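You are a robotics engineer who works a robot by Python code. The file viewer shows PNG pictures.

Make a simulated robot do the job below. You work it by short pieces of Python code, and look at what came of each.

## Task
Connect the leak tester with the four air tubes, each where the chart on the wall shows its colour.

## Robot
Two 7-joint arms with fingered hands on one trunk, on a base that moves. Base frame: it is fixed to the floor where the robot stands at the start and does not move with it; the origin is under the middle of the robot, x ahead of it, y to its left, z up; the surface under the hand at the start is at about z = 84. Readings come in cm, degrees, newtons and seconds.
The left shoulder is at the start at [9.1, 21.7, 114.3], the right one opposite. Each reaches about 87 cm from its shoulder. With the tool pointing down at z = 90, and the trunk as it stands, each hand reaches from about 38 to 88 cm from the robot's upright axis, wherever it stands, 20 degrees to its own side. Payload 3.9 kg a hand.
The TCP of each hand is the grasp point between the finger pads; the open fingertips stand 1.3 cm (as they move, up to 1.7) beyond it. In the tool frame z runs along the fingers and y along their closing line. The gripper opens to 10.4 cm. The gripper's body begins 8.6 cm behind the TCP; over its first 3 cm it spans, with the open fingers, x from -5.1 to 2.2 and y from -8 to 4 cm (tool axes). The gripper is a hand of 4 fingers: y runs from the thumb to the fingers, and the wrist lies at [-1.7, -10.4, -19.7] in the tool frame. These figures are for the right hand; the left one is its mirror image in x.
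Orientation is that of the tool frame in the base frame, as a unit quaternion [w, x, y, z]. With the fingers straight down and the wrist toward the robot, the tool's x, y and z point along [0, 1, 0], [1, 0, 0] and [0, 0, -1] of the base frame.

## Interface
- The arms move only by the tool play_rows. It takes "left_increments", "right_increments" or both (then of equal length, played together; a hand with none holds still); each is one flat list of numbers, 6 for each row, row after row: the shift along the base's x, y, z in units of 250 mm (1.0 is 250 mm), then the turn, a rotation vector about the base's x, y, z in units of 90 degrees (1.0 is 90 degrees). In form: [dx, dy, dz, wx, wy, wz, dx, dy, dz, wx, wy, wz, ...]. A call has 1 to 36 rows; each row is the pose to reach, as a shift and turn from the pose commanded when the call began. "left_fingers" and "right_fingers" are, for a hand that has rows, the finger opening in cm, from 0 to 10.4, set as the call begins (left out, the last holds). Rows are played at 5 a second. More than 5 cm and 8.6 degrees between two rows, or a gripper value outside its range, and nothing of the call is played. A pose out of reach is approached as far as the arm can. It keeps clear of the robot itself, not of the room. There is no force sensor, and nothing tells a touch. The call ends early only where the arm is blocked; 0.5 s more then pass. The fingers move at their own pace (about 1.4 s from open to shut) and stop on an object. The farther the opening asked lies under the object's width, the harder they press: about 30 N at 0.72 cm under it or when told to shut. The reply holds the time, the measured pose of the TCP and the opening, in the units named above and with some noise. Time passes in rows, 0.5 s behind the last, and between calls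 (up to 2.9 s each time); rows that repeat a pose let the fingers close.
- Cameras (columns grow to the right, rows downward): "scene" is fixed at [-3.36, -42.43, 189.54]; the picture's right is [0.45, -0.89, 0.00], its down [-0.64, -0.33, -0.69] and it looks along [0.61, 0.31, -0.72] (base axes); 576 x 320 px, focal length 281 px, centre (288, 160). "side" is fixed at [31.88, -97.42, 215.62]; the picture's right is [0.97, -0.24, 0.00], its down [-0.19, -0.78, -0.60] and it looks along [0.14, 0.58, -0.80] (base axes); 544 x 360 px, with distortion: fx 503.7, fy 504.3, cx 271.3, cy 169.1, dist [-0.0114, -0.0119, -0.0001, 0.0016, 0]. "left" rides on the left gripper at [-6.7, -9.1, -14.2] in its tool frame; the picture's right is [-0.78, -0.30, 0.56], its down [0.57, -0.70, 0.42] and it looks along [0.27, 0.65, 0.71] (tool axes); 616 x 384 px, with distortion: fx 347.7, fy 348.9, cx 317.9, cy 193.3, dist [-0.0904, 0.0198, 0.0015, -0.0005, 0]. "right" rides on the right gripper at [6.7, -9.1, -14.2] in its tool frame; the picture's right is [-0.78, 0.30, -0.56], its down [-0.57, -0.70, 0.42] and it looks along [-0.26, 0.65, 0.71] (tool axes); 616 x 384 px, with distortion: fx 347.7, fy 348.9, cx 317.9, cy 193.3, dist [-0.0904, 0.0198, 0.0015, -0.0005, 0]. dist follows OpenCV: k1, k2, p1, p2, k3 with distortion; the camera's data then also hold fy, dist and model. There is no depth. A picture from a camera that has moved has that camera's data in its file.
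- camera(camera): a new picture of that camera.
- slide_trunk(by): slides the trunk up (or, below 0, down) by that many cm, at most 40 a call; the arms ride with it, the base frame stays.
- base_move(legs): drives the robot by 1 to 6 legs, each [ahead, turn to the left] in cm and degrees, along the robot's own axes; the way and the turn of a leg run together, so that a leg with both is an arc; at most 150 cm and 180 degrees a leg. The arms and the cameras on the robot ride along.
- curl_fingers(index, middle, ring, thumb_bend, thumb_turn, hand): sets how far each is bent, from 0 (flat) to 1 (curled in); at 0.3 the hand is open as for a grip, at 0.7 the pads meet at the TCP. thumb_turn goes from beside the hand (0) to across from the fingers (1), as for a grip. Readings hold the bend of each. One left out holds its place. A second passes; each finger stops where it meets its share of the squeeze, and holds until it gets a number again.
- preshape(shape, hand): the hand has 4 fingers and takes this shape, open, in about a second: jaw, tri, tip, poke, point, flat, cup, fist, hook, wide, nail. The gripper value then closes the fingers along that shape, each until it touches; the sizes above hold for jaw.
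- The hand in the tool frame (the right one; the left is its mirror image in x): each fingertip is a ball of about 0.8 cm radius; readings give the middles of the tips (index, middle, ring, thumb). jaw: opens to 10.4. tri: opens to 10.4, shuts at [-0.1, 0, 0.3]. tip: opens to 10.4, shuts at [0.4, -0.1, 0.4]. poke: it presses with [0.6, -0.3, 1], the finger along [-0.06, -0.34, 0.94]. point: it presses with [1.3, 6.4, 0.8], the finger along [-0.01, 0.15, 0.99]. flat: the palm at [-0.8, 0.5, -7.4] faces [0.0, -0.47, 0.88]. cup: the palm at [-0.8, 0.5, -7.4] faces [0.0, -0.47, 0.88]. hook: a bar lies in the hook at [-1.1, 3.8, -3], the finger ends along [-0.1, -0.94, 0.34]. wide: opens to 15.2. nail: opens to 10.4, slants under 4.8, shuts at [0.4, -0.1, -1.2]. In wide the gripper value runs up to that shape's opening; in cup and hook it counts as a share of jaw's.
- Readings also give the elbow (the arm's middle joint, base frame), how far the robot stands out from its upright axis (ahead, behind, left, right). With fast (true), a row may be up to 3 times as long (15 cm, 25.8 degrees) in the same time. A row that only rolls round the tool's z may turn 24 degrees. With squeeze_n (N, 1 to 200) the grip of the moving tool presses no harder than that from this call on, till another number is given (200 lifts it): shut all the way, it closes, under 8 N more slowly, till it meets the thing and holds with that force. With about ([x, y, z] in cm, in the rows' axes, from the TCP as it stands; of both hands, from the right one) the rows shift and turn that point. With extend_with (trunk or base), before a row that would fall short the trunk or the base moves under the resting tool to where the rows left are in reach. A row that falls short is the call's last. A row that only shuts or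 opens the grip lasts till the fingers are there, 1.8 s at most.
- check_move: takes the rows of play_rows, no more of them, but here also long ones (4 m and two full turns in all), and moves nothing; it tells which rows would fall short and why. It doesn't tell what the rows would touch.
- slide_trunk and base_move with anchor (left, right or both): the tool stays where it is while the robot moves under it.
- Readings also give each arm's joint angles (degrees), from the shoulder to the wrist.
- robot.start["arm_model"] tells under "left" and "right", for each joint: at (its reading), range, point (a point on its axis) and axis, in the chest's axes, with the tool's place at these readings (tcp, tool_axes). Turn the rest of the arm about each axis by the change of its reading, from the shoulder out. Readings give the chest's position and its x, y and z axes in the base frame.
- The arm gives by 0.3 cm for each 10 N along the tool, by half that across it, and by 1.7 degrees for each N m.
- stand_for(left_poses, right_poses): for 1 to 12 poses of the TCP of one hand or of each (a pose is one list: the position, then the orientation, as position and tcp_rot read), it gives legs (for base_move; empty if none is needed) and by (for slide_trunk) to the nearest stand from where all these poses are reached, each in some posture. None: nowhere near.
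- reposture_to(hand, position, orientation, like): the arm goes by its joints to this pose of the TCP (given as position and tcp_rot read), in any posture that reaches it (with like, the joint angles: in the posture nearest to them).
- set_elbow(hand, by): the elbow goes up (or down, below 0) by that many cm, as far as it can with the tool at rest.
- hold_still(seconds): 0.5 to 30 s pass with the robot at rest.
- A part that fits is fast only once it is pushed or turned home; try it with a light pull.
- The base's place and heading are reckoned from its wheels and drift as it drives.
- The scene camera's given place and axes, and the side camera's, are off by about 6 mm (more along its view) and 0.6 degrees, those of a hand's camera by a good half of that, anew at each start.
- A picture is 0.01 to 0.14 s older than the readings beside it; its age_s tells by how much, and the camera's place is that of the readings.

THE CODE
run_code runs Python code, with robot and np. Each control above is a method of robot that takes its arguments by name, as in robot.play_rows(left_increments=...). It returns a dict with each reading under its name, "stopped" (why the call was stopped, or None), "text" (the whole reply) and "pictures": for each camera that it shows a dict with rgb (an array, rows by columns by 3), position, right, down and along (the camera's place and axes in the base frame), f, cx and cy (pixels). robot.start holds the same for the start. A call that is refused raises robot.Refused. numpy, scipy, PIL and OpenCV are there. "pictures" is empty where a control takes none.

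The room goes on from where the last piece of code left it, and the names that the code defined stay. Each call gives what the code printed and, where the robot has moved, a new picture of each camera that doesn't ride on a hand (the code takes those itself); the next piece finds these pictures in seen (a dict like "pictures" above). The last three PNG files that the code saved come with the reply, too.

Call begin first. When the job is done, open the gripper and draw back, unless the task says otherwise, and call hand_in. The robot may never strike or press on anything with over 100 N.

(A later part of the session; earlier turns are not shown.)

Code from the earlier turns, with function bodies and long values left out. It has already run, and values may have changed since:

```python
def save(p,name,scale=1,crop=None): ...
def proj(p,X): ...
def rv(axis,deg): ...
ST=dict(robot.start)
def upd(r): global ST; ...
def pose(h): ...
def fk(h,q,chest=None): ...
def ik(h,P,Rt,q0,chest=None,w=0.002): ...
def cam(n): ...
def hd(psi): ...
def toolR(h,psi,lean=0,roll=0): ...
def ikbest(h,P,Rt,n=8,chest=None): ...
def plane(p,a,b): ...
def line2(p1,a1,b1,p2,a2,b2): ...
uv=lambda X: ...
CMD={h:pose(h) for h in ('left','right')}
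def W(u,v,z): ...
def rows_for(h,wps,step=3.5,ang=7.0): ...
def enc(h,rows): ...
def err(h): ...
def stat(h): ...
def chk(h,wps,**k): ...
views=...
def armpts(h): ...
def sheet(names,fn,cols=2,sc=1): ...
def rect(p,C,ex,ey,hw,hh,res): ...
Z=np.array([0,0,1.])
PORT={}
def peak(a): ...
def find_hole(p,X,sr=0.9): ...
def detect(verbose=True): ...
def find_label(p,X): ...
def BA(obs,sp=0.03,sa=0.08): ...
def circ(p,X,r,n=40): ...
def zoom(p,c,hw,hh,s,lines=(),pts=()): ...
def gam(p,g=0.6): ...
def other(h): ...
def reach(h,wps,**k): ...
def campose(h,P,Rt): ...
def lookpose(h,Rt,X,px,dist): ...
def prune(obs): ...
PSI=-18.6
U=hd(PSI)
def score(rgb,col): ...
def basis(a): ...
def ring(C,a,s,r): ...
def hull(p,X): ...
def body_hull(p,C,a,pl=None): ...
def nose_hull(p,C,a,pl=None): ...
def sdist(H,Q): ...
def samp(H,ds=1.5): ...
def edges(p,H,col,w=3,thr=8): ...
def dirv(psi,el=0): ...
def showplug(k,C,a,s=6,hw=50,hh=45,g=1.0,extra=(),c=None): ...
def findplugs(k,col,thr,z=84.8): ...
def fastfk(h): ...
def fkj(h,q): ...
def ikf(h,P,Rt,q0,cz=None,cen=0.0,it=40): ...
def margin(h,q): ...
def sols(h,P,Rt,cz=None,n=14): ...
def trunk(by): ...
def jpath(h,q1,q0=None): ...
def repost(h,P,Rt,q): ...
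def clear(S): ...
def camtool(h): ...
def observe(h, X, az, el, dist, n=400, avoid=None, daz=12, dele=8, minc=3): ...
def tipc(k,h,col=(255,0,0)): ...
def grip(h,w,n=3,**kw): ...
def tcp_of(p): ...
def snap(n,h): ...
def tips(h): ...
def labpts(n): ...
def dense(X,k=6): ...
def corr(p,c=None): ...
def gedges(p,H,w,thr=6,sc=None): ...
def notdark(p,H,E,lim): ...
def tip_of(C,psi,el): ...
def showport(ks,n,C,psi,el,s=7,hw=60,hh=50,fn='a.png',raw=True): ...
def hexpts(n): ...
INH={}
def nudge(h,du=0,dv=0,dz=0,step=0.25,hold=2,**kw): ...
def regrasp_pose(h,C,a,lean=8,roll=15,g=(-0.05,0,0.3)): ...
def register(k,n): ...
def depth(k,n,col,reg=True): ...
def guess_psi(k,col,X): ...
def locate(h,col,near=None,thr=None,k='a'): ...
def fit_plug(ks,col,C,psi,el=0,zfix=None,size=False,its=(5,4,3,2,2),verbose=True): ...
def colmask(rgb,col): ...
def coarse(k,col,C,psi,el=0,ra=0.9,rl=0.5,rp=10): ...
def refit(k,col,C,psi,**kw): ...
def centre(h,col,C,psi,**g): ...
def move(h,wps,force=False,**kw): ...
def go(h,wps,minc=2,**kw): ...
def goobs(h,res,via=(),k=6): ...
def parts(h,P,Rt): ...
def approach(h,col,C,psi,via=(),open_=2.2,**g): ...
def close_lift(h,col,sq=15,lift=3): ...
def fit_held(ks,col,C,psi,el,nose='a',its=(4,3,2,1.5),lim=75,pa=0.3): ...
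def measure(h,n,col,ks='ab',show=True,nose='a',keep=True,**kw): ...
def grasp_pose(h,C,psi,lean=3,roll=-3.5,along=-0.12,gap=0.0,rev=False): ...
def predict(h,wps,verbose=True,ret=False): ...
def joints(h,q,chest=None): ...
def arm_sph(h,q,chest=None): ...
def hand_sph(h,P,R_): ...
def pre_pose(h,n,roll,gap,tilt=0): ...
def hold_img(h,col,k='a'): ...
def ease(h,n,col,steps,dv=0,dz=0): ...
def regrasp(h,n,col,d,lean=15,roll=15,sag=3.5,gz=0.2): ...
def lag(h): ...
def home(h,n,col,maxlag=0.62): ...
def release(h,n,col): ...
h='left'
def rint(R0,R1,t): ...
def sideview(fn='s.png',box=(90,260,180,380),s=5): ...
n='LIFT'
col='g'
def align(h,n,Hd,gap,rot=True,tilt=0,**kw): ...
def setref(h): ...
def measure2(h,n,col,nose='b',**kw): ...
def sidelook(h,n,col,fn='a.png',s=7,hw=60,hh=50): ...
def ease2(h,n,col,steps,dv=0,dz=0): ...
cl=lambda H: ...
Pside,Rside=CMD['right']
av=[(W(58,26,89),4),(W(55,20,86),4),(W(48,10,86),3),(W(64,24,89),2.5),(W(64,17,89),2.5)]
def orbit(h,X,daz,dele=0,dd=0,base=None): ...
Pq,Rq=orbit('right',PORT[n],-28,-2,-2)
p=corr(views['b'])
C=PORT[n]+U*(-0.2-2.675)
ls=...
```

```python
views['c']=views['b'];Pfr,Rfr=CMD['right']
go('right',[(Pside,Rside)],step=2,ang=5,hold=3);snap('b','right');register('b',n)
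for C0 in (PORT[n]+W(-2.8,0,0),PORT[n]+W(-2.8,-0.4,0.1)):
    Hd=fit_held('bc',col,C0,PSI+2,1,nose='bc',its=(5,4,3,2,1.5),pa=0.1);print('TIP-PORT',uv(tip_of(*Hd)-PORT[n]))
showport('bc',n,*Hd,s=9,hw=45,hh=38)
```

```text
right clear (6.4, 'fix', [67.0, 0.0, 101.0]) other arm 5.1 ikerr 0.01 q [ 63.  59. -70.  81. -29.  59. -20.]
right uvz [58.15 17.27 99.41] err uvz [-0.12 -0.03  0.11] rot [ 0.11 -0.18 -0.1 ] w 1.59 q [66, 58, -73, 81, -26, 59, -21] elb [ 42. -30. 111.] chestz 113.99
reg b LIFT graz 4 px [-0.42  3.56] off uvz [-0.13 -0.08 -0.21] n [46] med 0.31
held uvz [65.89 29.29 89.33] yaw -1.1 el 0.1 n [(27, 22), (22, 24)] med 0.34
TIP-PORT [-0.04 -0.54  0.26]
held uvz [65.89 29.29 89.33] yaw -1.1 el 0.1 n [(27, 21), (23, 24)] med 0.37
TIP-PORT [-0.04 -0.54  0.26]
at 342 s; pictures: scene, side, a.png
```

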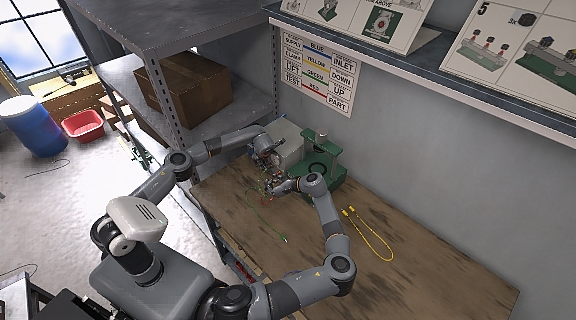

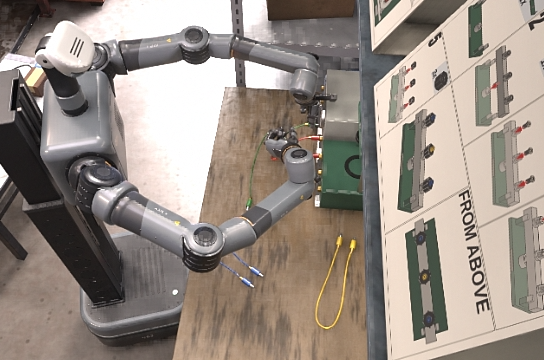

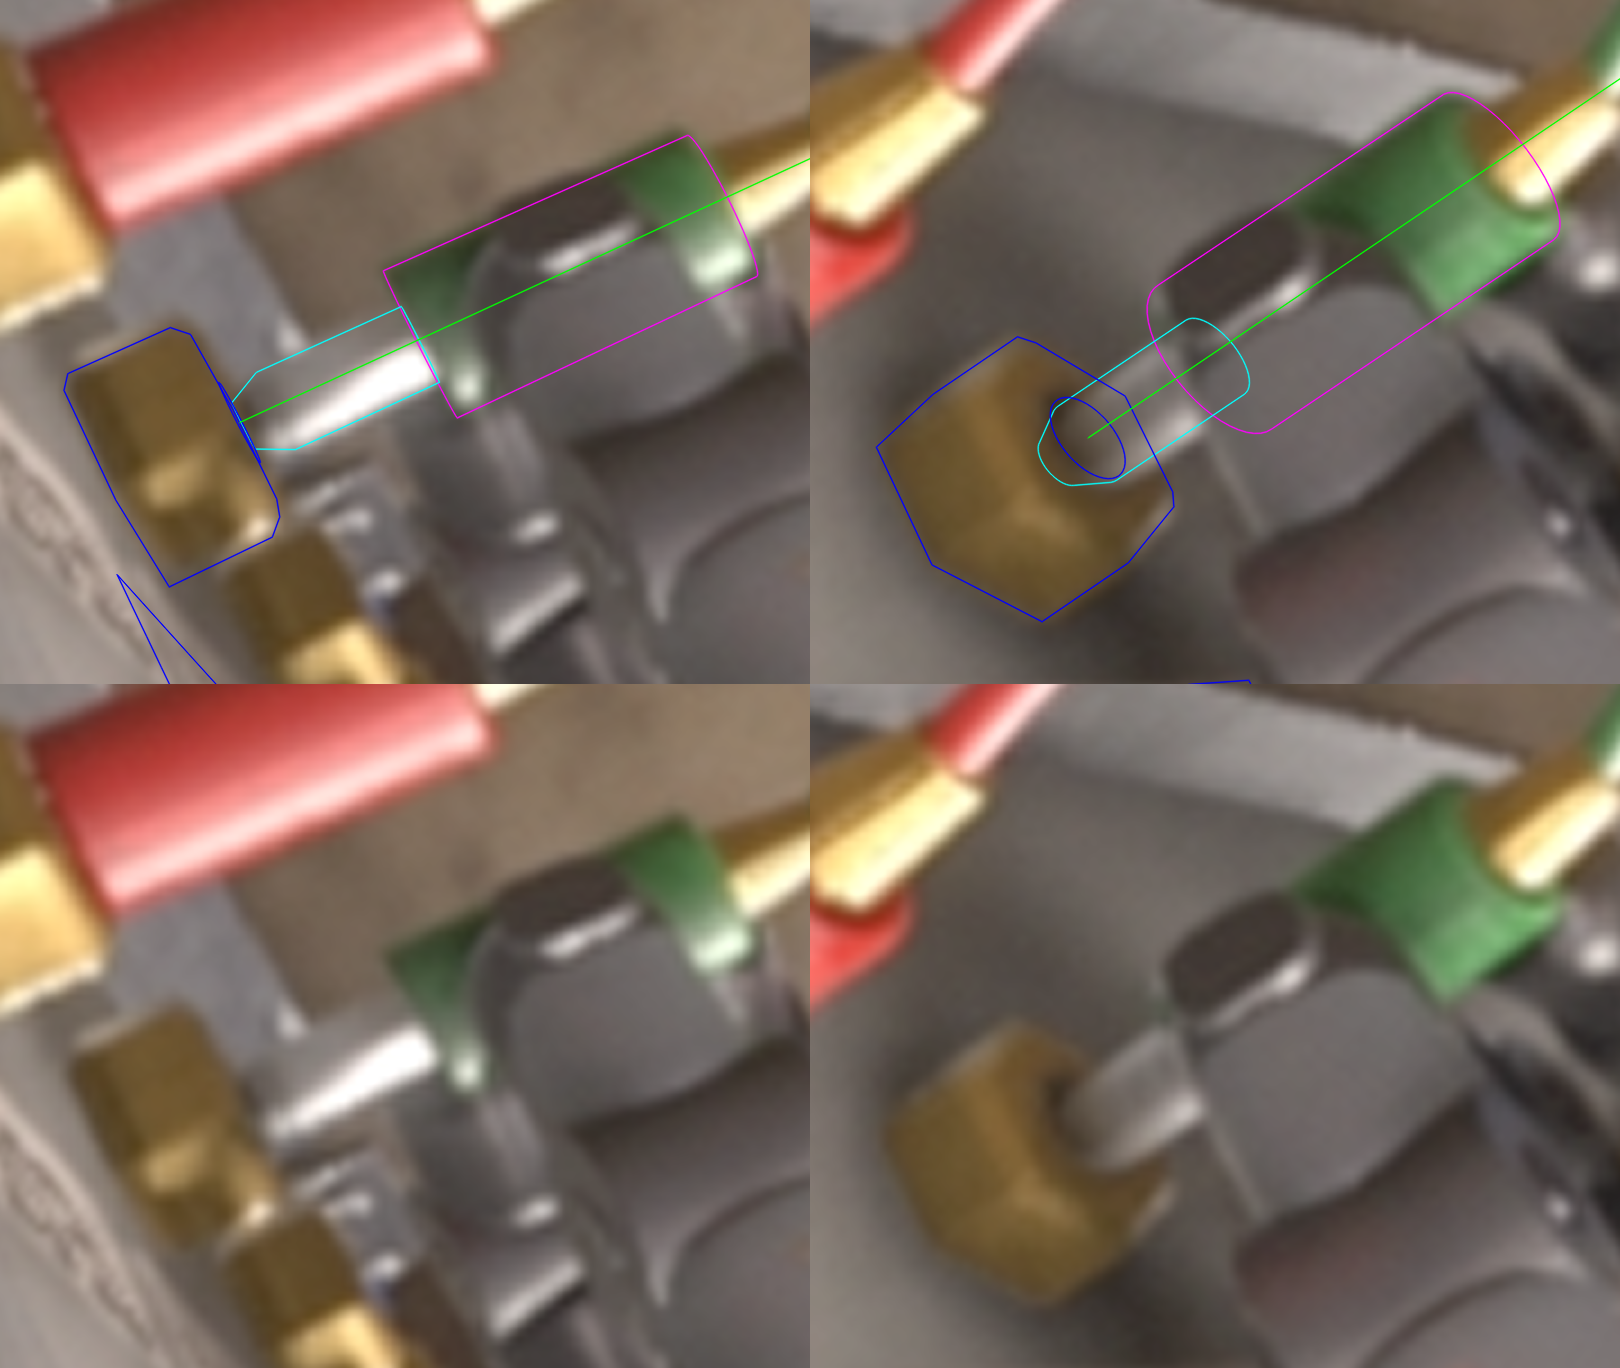

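```python
nudge(h,-1.2,step=0.2,hold=1);snap('b',other(h));register('b',n);views['b1']=views['b']
nudge(h,-3.7,step=0.6,hold=3)
snap('a',h);register('a',n);snap('b','right');register('b',n)
go('right',[(Pfr,Rfr)],step=2,ang=5,hold=3);snap('c','right');register('c',n)
C0=CMD[h][0]+CMD[h][1]@INH[h][0]
for ks in ('ab','ac','bc','abc'):
    Hd=fit_held(ks,col,C0,PSI+2,1,nose=ks,its=(5,4,3,2,1.5),pa=0.1);print(ks,'TIP-PORT',uv(tip_of(*Hd)-PORT[n]))
showport('abc',n,*Hd,s=4,hw=80,hh=66);print(ST['left_fingertips'])
```

```text
left uvz [64.99 29.87 89.81] err uvz [-0.05  0.02 -0.05] rot [ 0.16 -0.05  0.23] w 0.76 q [90, 30, -88, 44, -100, 82, -75] elb [ 29.  35. 117.] chestz 113.99
reg b LIFT graz 4 px [-0.22  3.77] off uvz [-0.12 -0.09 -0.23] n [52] med 0.30
left uvz [61.31 29.85 89.84] err uvz [-0.03  0.   -0.02] rot [ 0.16 -0.05  0.23] w 0.76 q [90, 38, -88, 59, -100, 83, -68] elb [ 27.  39. 118.] chestz 113.99
reg a LIFT graz 12 px [2.23 2.3 ] off uvz [-0.02  0.16  0.05] n [53, 55] med 0.23
reg b LIFT graz 4 px [0.05 3.8 ] off uvz [-0.11 -0.09 -0.24] n [49] med 0.24
right clear (7.4, 'fix', [64.0, 1.0, 100.0]) other arm 2.6 ikerr 0.01 q [ 73.  59. -87. 103. -39.   8.   9.]
right uvz [54.35 24.9  98.11] err uvz [-0.04 -0.04 -0.04] rot [-0.15 -0.01 -0.03] w 1.59 q [74, 57, -87, 102, -40, 9, 9] elb [ 43. -28. 114.] chestz 113.99
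reg c LIFT graz 31 px [-1.83  0.23] off uvz [-0.08  0.06  0.04] n [63, 76] med 0.22
held uvz [60.99 29.71 89.09] yaw 0.0 el 1.2 n [(19, 35), (28, 22)] med 0.23
ab TIP-PORT [-4.95 -0.06  0.07]
held uvz [61.03 29.67 89.22] yaw 0.3 el 0.7 n [(20, 35), (27, 20)] med 0.21
ac TIP-PORT [-4.9  -0.09  0.17]
held uvz [61.02 29.49 89.28] yaw 4.4 el -2.0 n [(27, 23), (28, 18)] med 0.41
bc TIP-PORT [-4.92 -0.07  0.11]
held uvz [61.01 29.67 89.2 ] yaw 0.6 el -0.2 n [(20, 35), (26, 22), (27, 20)] med 0.34
abc TIP-PORT [-4.92 -0.07  0.11]
[[-0.84, 1.16, 0.38], [1.07, 1.1, 0.34], [3.06, -0.41, -6.33], [-0.01, -1.27, 0.31]]
at 347 s; pictures: scene, side, a.png
```

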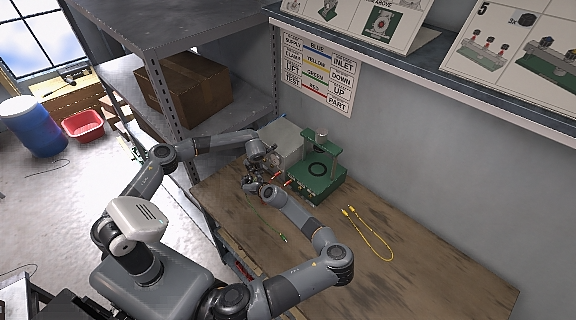

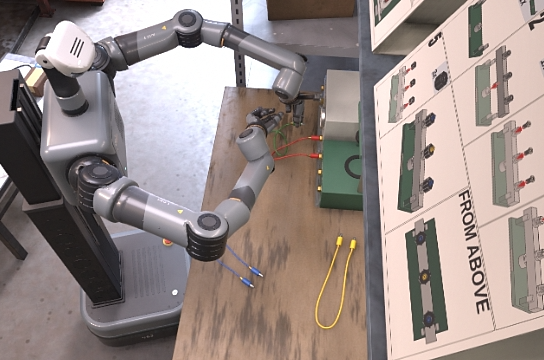

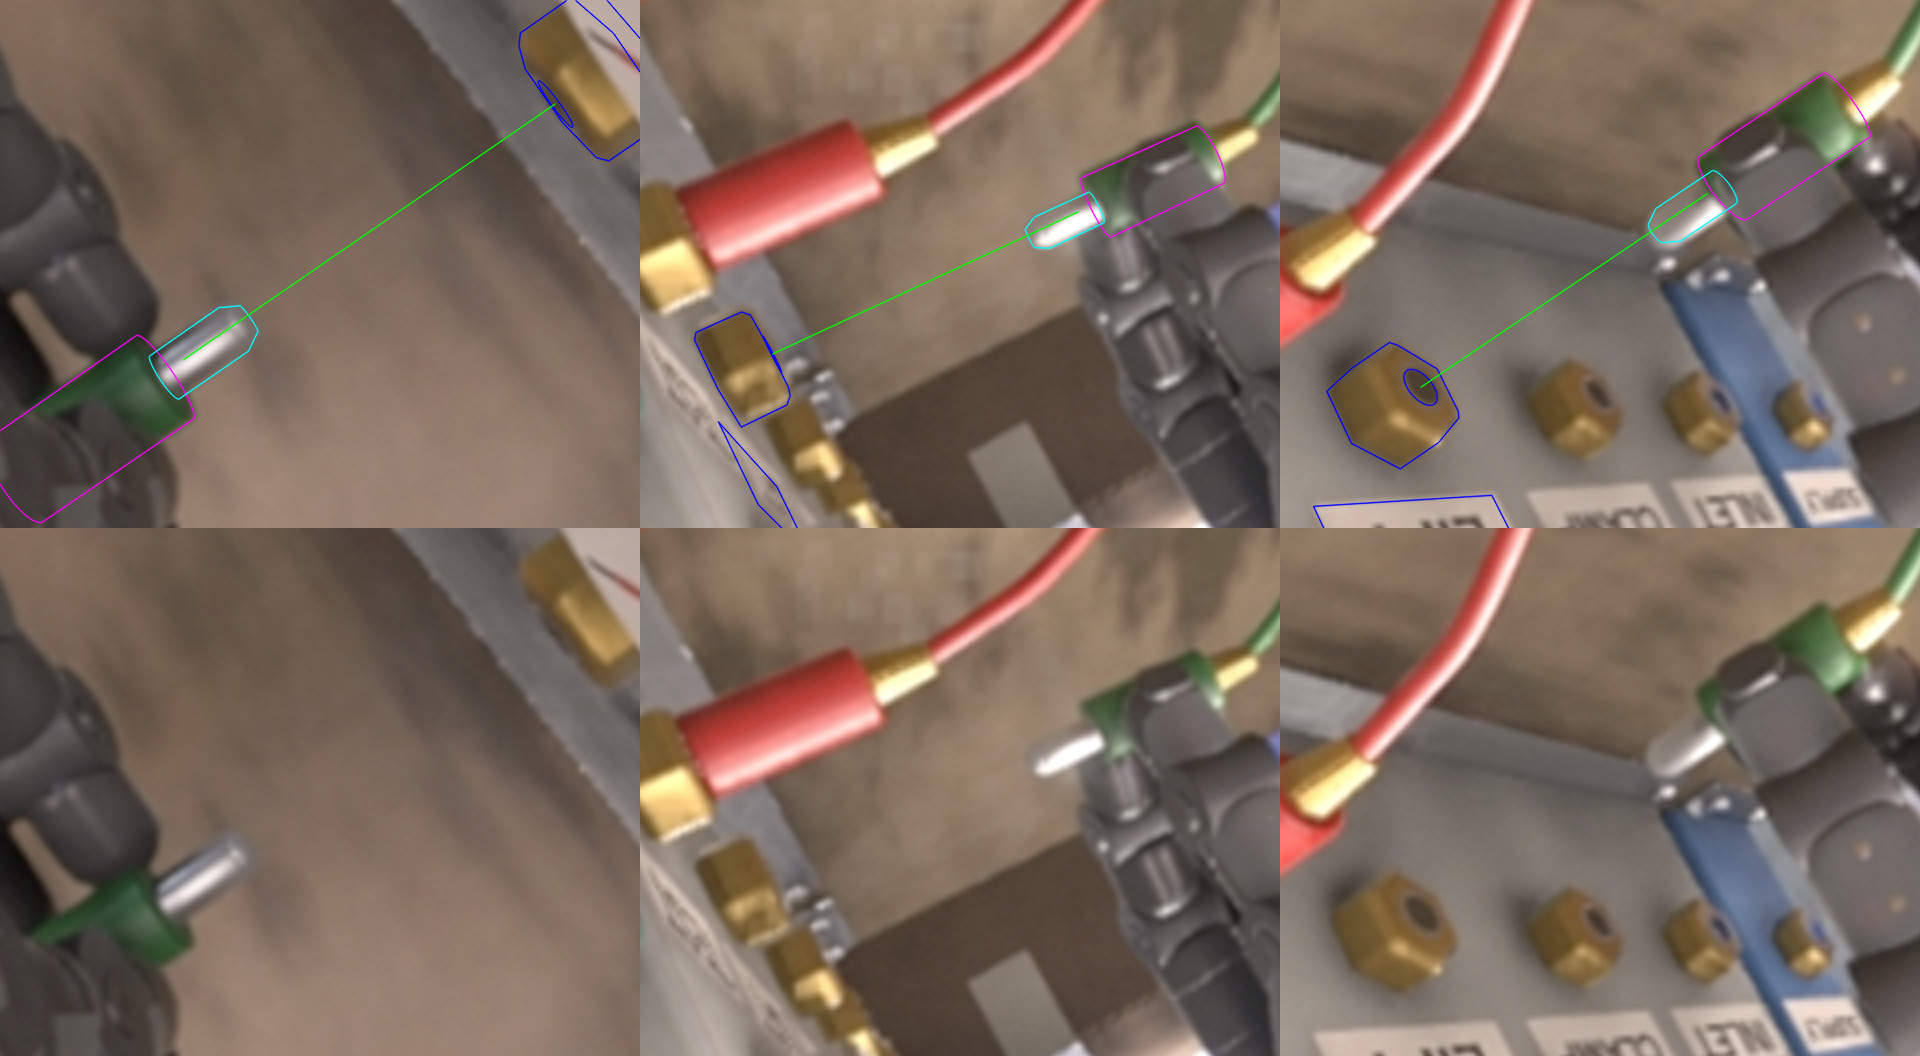

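```python
Pt,Rt_=views['a']['tcp'];Pt=Pt+views['a']['off'];INH[h]=(Rt_.T@(Hd[0]-Pt),Rt_.T@dirv(*Hd[1:]));print(INH[h])
register('a','CLAMP');register('a','LIFT')
nudge(h,2.1,0.08,-0.13,step=0.5,hold=3)
def meas3(h,n,col,na,ks='ac',pa=0.15):
    snap('a',h);register('a',na);snap(ks[1],other(h));register(ks[1],n)
    Pt,Rt_=views['a']['tcp'];Pt=Pt+views['a']['off'];c,a=INH[h];a=Rt_@a
    Hd=fit_held(ks,col,Pt+Rt_@c,np.degrees(np.arctan2(a[1],a[0])),np.degrees(np.arcsin(a[2])),nose=ks,its=(4,3,2,1.5),pa=pa)
    measure.P=Pt;print('TIP-PORT',uv(tip_of(*Hd)-PORT[n]),'tcp-cmd',uv(Pt-CMD[h][0]));return Hd
for i in range(3): Hd=meas3(h,n,col,'CLAMP')
showport('ac',n,*Hd,s=7,hw=60,hh=50);p=corr(views['a']);save(zoom(gam(p,0.8),proj(p,PORT['CLAMP']),50,50,6,[(cl(hull(p,hexpts('CLAMP'))),(0,0,255)),(cl(hull(p,hexpts('INLET'))),(0,0,255))]),'b.png')
```

```text
(array([0.33, 0.  , 0.75]), array([-0.99,  0.08,  0.09]))
reg a CLAMP graz 10 px [1.65 2.07] off uvz [-0.01  0.13  0.08] n [52, 100] med 0.27
reg a LIFT graz 12 px [2.23 2.3 ] off uvz [-0.02  0.16  0.05] n [53, 55] med 0.23
left uvz [63.44 30.18 89.77] err uvz [-0.    0.25  0.04] rot [ 0.16 -0.05  0.23] w 0.74 q [90, 34, -88, 51, -100, 83, -72] elb [ 28.  37. 118.] chestz 113.99
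reg a CLAMP graz 4 px [-0.09  1.02] off uvz [0.04 0.04 0.02] n [42] med 0.23
reg c LIFT graz 31 px [-1.81  0.15] off uvz [-0.08  0.06  0.04] n [58, 76] med 0.23
held uvz [63.3  29.82 89.1 ] yaw 1.3 el 0.2 n [(18, 25), (25, 8)] med 0.24
TIP-PORT [-2.64  0.11  0.03] tcp-cmd [0.08 0.1  0.01]
reg a CLAMP graz 4 px [-0.05  1.07] off uvz [0.04 0.04 0.03] n [42] med 0.23
reg c LIFT graz 31 px [-1.88  0.12] off uvz [-0.08  0.07  0.04] n [57, 76] med 0.20
held uvz [63.3  29.82 89.11] yaw 1.3 el 0.3 n [(17, 25), (23, 8)] med 0.20
TIP-PORT [-2.64  0.11  0.04] tcp-cmd [0.08 0.1  0.01]
reg a CLAMP graz 4 px [-0.11  1.03] off uvz [0.04 0.04 0.02] n [42] med 0.24
reg c LIFT graz 31 px [-1.82  0.13] off uvz [-0.08  0.06  0.04] n [57, 75] med 0.22
held uvz [63.3  29.83 89.1 ] yaw 0.6 el 0.6 n [(17, 32), (25, 8)] med 0.30
TIP-PORT [-2.63  0.08  0.05] tcp-cmd [0.08 0.1  0.01]
at 349 s; pictures: scene, side, a.png, b.png
```

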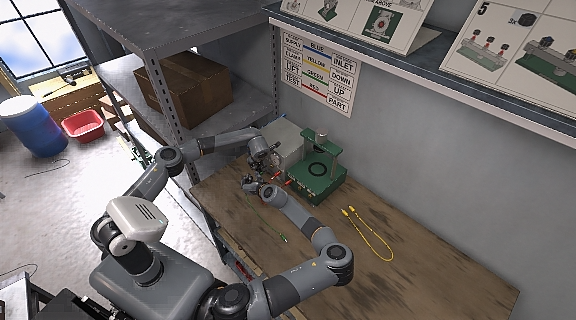

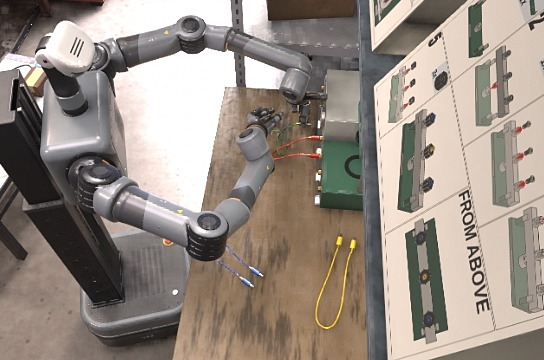

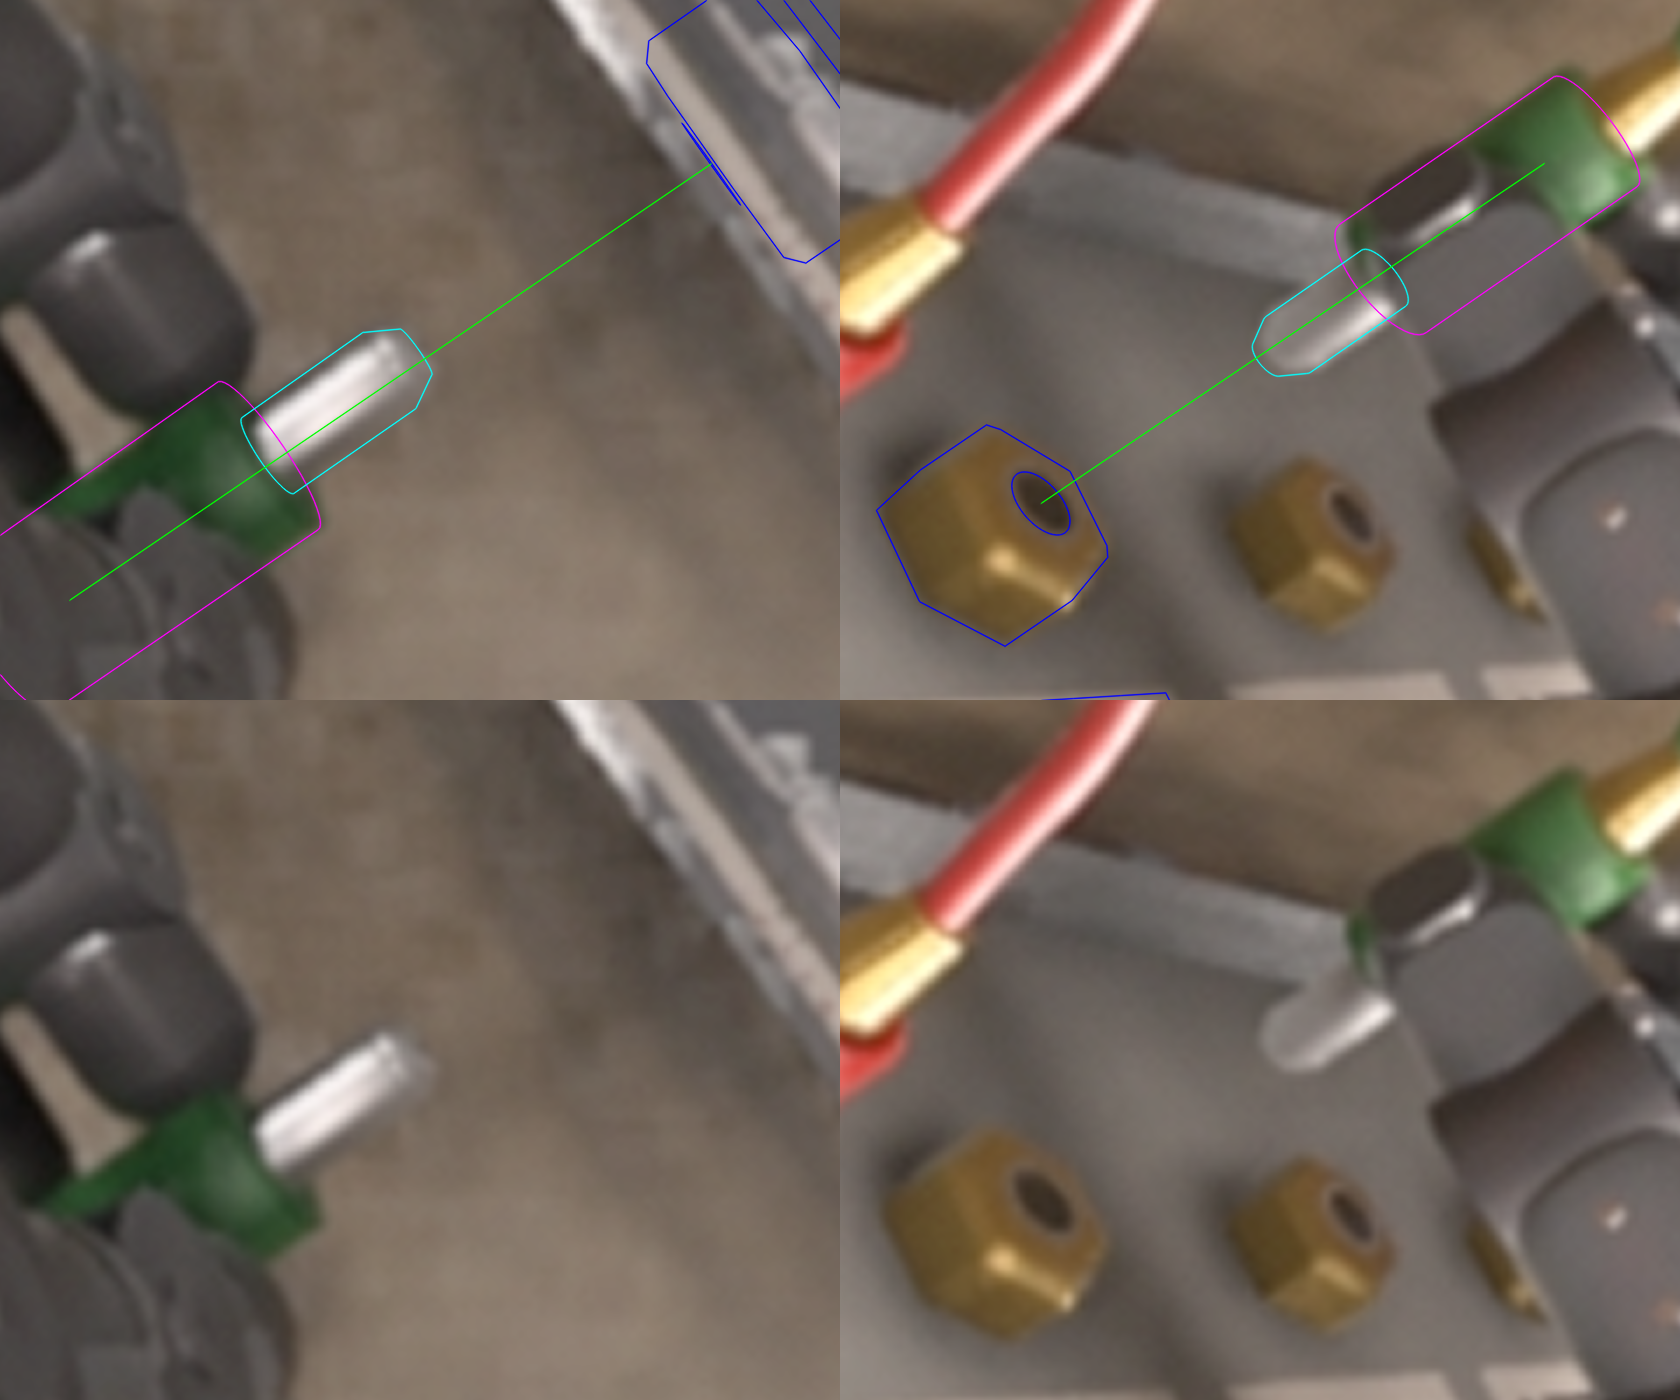

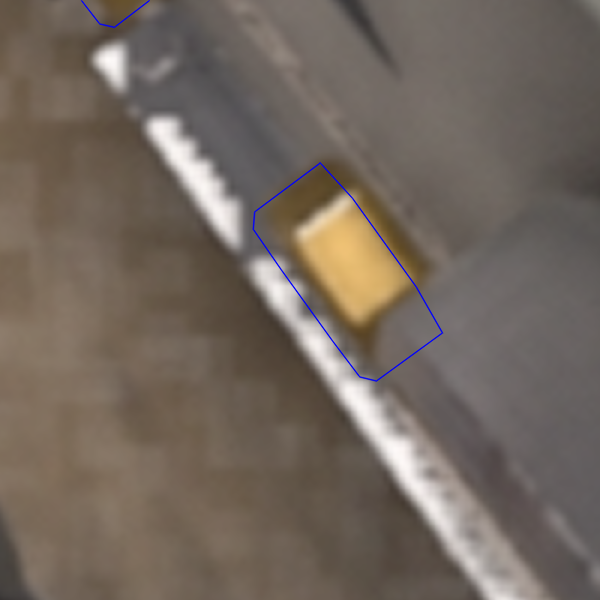

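```python
def front(h,n,k='b',s=9,hw=36,hh=30,d=None):
    snap(k,other(h));register(k,n);p=corr(views[k]);ls=[(proj(p,[PORT[n]-U*6,PORT[n]-U*4.3]),(0,255,0))]
    ls2=ls+[(proj(p,[PORT[n]-U*1.5,PORT[n]+U*0.5]),(0,255,0))]
    if d is not None: ls2.append((cl(body_hull(p,PORT[n]+U*(d-2.675),U)),(255,0,255)))
    return np.vstack([zoom(gam(p,0.8),proj(p,PORT[n]-U*1.5),hw,hh,s,l) for l in (ls2,[])])
out=[]
nudge(h,2.0,-0.02,-0.03,step=0.4,hold=3);out.append(front(h,n,d=-0.65))
nudge(h,0.55,step=0.15,hold=2);out.append(front(h,n,d=-0.1));print(ST[h+'_fingertips'])
nudge(h,0.3,step=0.15,hold=2);out.append(front(h,n,d=0.2));print(ST[h+'_fingertips'])
save(np.hstack(out),'a.png')
```

```text
left uvz [65.32 29.81 89.68] err uvz [-0.12 -0.1  -0.02] rot [ 0.16 -0.05  0.23] w 0.77 q [90, 28, -88, 41, -100, 82, -76] elb [ 29.  34. 117.] chestz 113.99
reg b LIFT graz 31 px [-1.93 -0.01] off uvz [-0.08  0.07  0.05] n [58, 79] med 0.26
left uvz [65.96 29.99 89.84] err uvz [-0.03  0.08  0.14] rot [ 0.16 -0.05  0.23] w 0.77 q [90, 27, -87, 38, -100, 82, -78] elb [ 29.  34. 117.] chestz 113.99
reg b LIFT graz 31 px [-1.77  0.2 ] off uvz [-0.08  0.06  0.04] n [61, 75] med 0.24
[[-0.84, 1.16, 0.38], [1.07, 1.1, 0.34], [3.06, -0.41, -6.33], [0.08, -1.3, 0.34]]
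left uvz [66.22 30.09 89.71] err uvz [-0.07  0.18  0.01] rot [0.14 0.08 0.33] w 0.77 q [90, 26, -87, 37, -100, 82, -78] elb [ 29.  34. 116.] chestz 113.99
reg b LIFT graz 31 px [-1.69 -0.02] off uvz [-0.07  0.06  0.05] n [56, 75] med 0.25
[[-0.84, 1.16, 0.38], [1.07, 1.1, 0.34], [3.06, -0.41, -6.33], [0.08, -1.3, 0.34]]
at 353 s; pictures: scene, side, a.png
```

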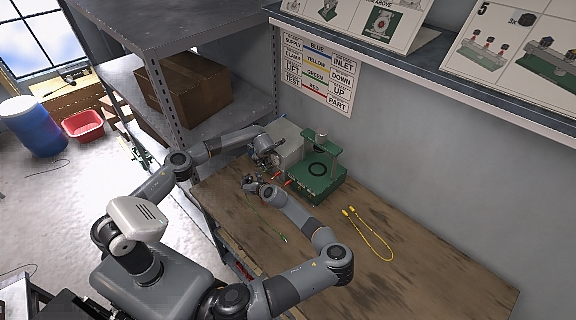

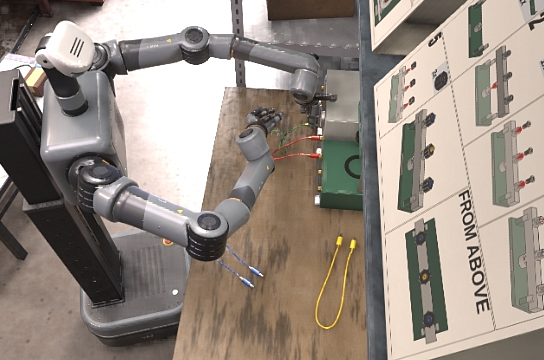

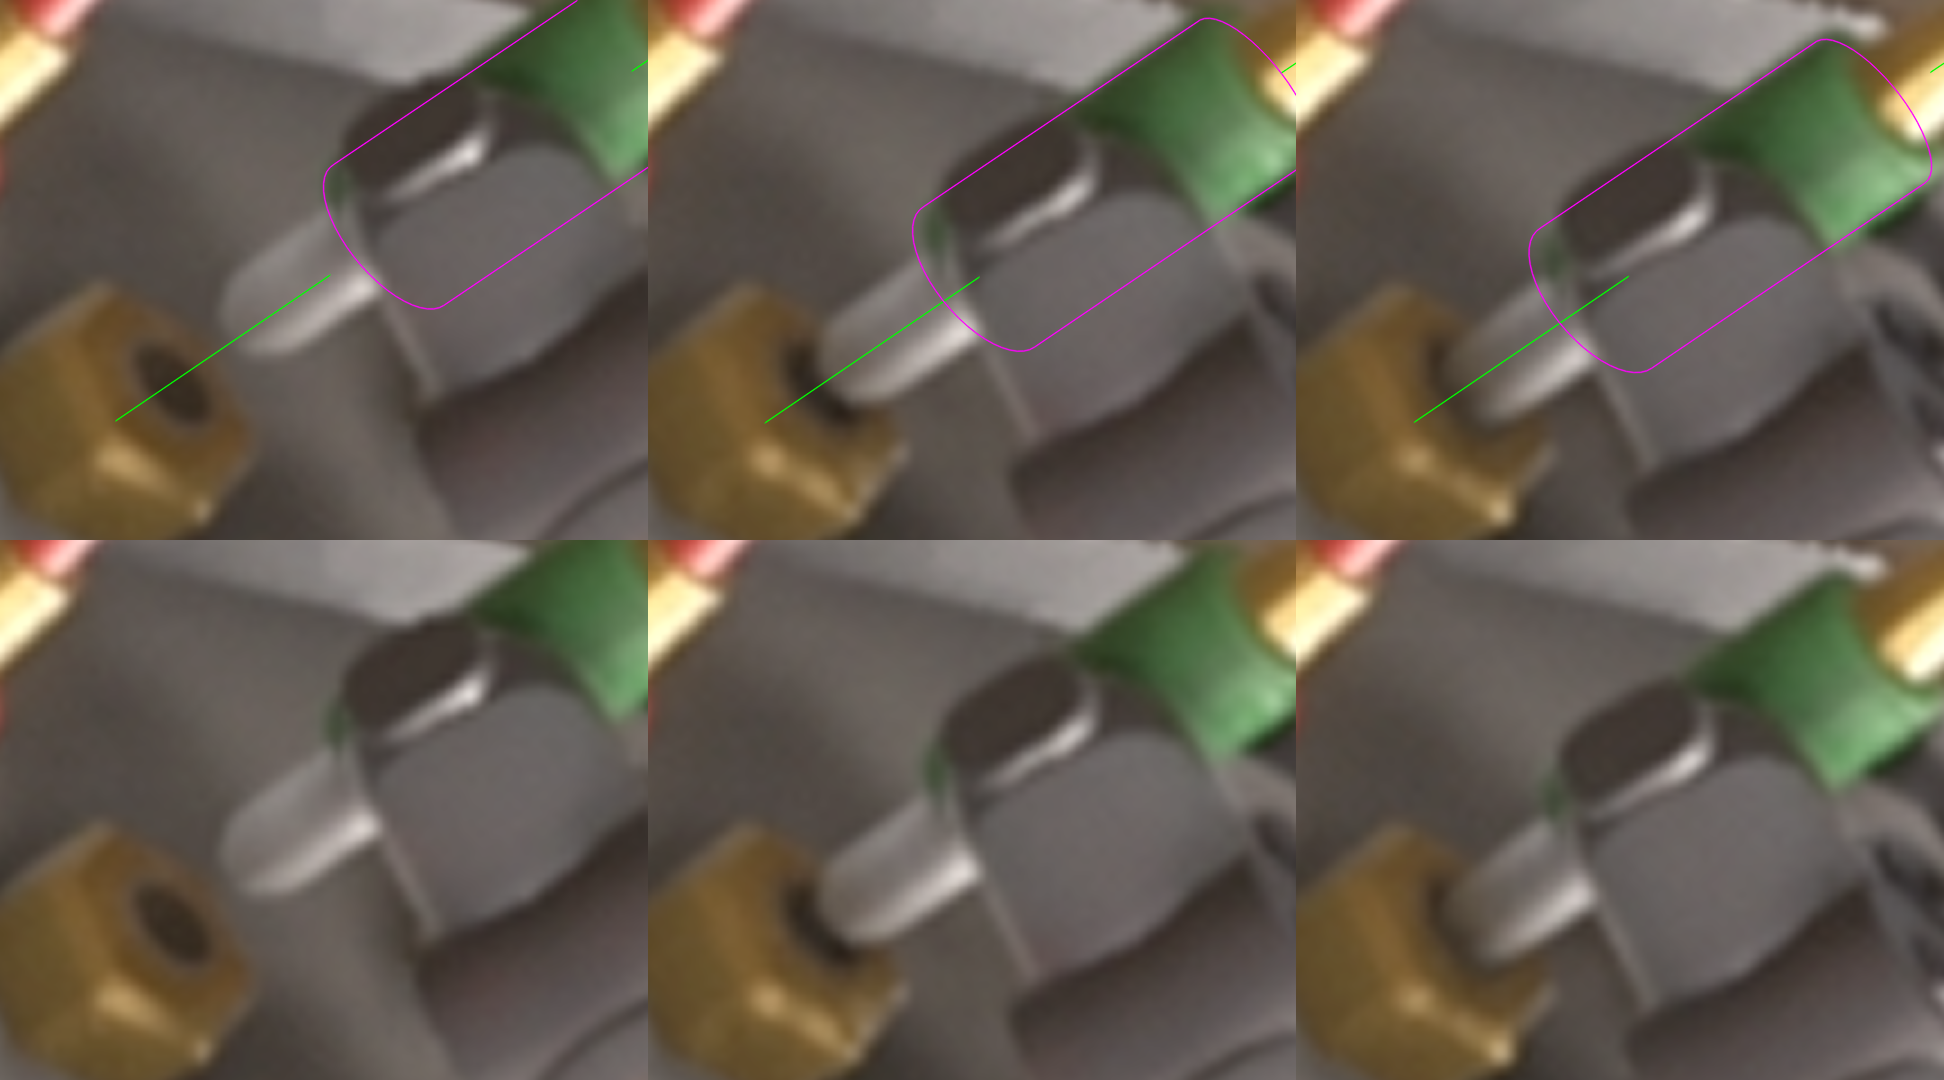

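```python
out=[]
for dd in (0.45,0.65):
    nudge(h,0.25 if dd<0.5 else 0.2,step=0.12,hold=2);out.append(front(h,n,d=dd));print(ST[h+'_fingertips'],lag(h))
    if ST[h+'_fingertips'][3][0]>0.2: break
save(np.hstack(out),'a.png')
```

```text
left uvz [66.36 30.   89.8 ] err uvz [-0.18  0.09  0.1 ] rot [0.13 0.19 0.31] w 0.77 q [90, 25, -87, 35, -100, 82, -79] elb [ 30.  33. 117.] chestz 113.99
reg b LIFT graz 31 px [-2.04  0.06] off uvz [-0.09  0.07  0.05] n [56, 69] med 0.26
[[-0.84, 1.16, 0.38], [1.07, 1.1, 0.34], [3.06, -0.41, -6.33], [0.14, -1.19, 0.25]] -0.16507866775460897
left uvz [66.45 30.03 89.82] err uvz [-0.29  0.12  0.12] rot [0.13 0.18 0.2 ] w 0.77 q [90, 24, -87, 34, -100, 82, -80] elb [ 30.  33. 116.] chestz 113.99
reg b LIFT graz 31 px [-0.47  0.03] off uvz [-0.02  0.02  0.01] n [55, 76] med 0.20
[[-0.84, 1.16, 0.38], [1.07, 1.1, 0.34], [3.06, -0.41, -6.33], [0.0, -1.3, 0.32]] -0.22324970444632045
at 355 s; pictures: scene, side, a.png
```

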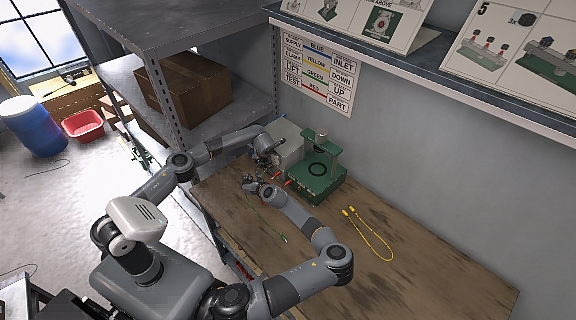

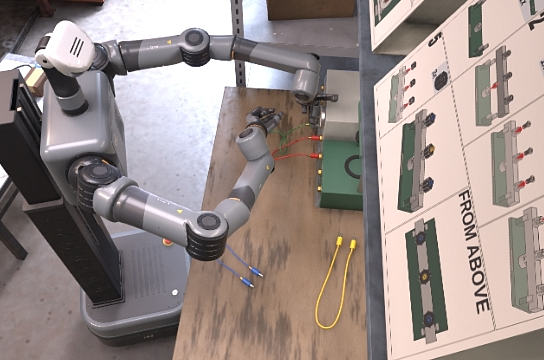

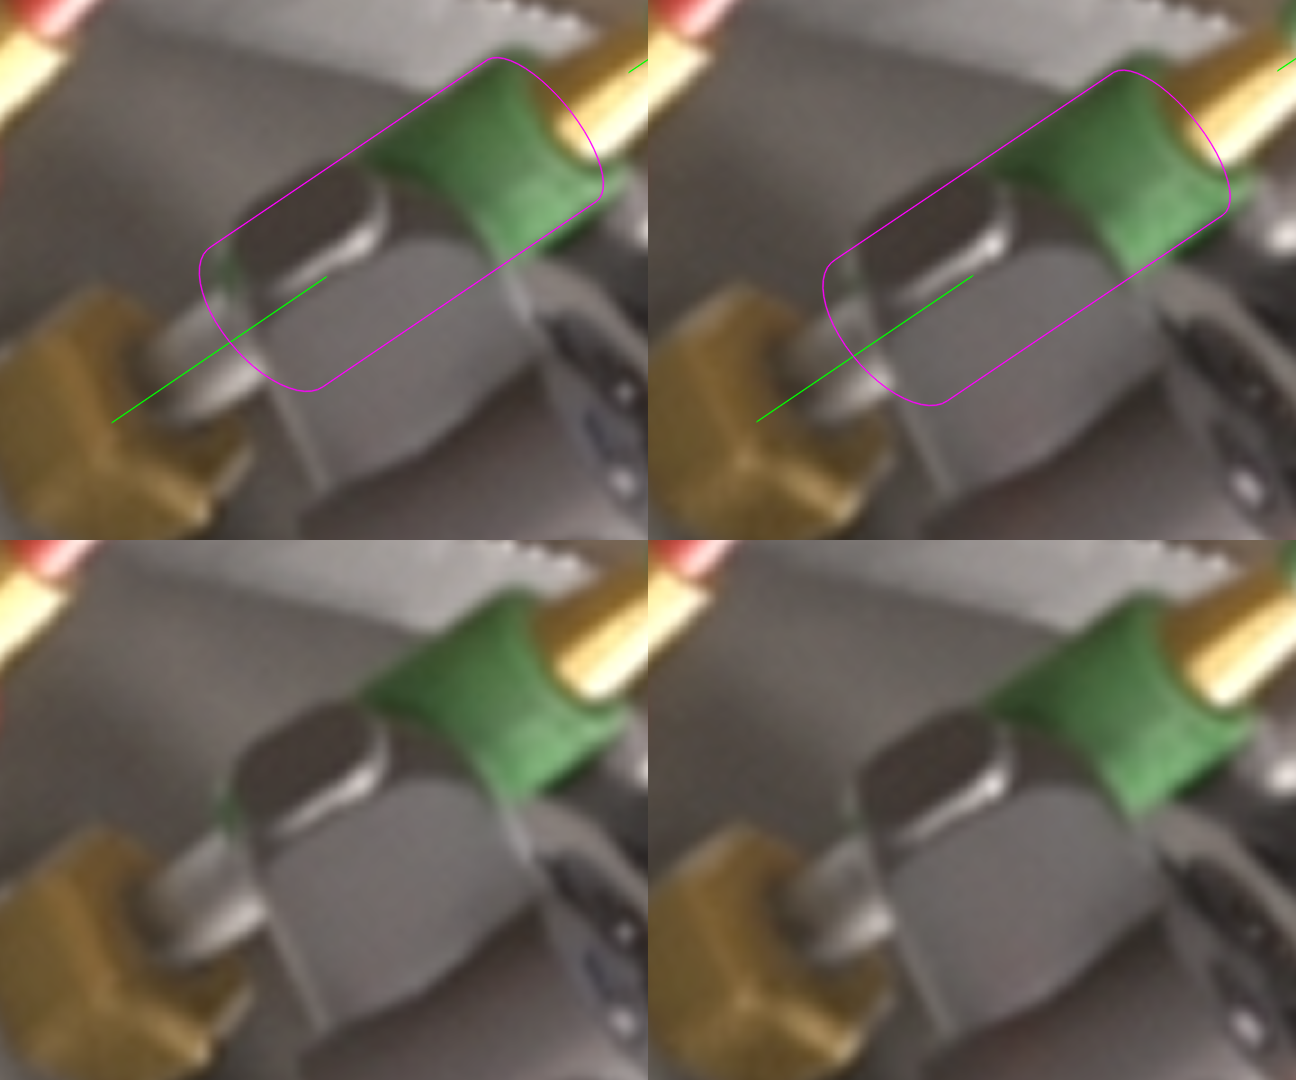

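```python
views['c']=views['b']
Pm,Rm=orbit('right',PORT[n],-10,-1,-2,base=(Pside,Rside));go('right',[(Pm,Rm)],step=2,ang=5,hold=3)
save(np.hstack([front(h,n,d=0.35,s=11),front(h,n,d=0.1,s=11)]),'a.png')
Hd=fit_held('bc',col,PORT[n]+U*(0.3-2.675),PSI,1,nose='',its=(4,3,2,1.5),pa=0.2);print('TIP-PORT',uv(tip_of(*Hd)-PORT[n]))
```

```text
right clear (7.9, 'fix', [63.0, 3.0, 100.0]) other arm 5.4 ikerr 0.01 q [ 61.  59. -71.  91. -32.  41. -12.]
right uvz [56.54 20.85 98.33] err uvz [-0.08 -0.08 -0.01] rot [ 0.19  0.03 -0.09] w 1.59 q [63, 58, -72, 90, -32, 41, -13] elb [ 41. -30. 110.] chestz 113.99
reg b LIFT graz 14 px [-1.69  1.48] off uvz [-0.13  0.01 -0.04] n [51, 47] med 0.30
reg b LIFT graz 14 px [-1.56  1.6 ] off uvz [-0.13  0.01 -0.05] n [51, 43] med 0.29
held uvz [66.28 29.56 89.19] yaw 0.7 el 0.3 n [(22, 0), (18, 0)] med 0.19
TIP-PORT [ 0.35 -0.18  0.13]
at 357 s; pictures: scene, side, a.png
```

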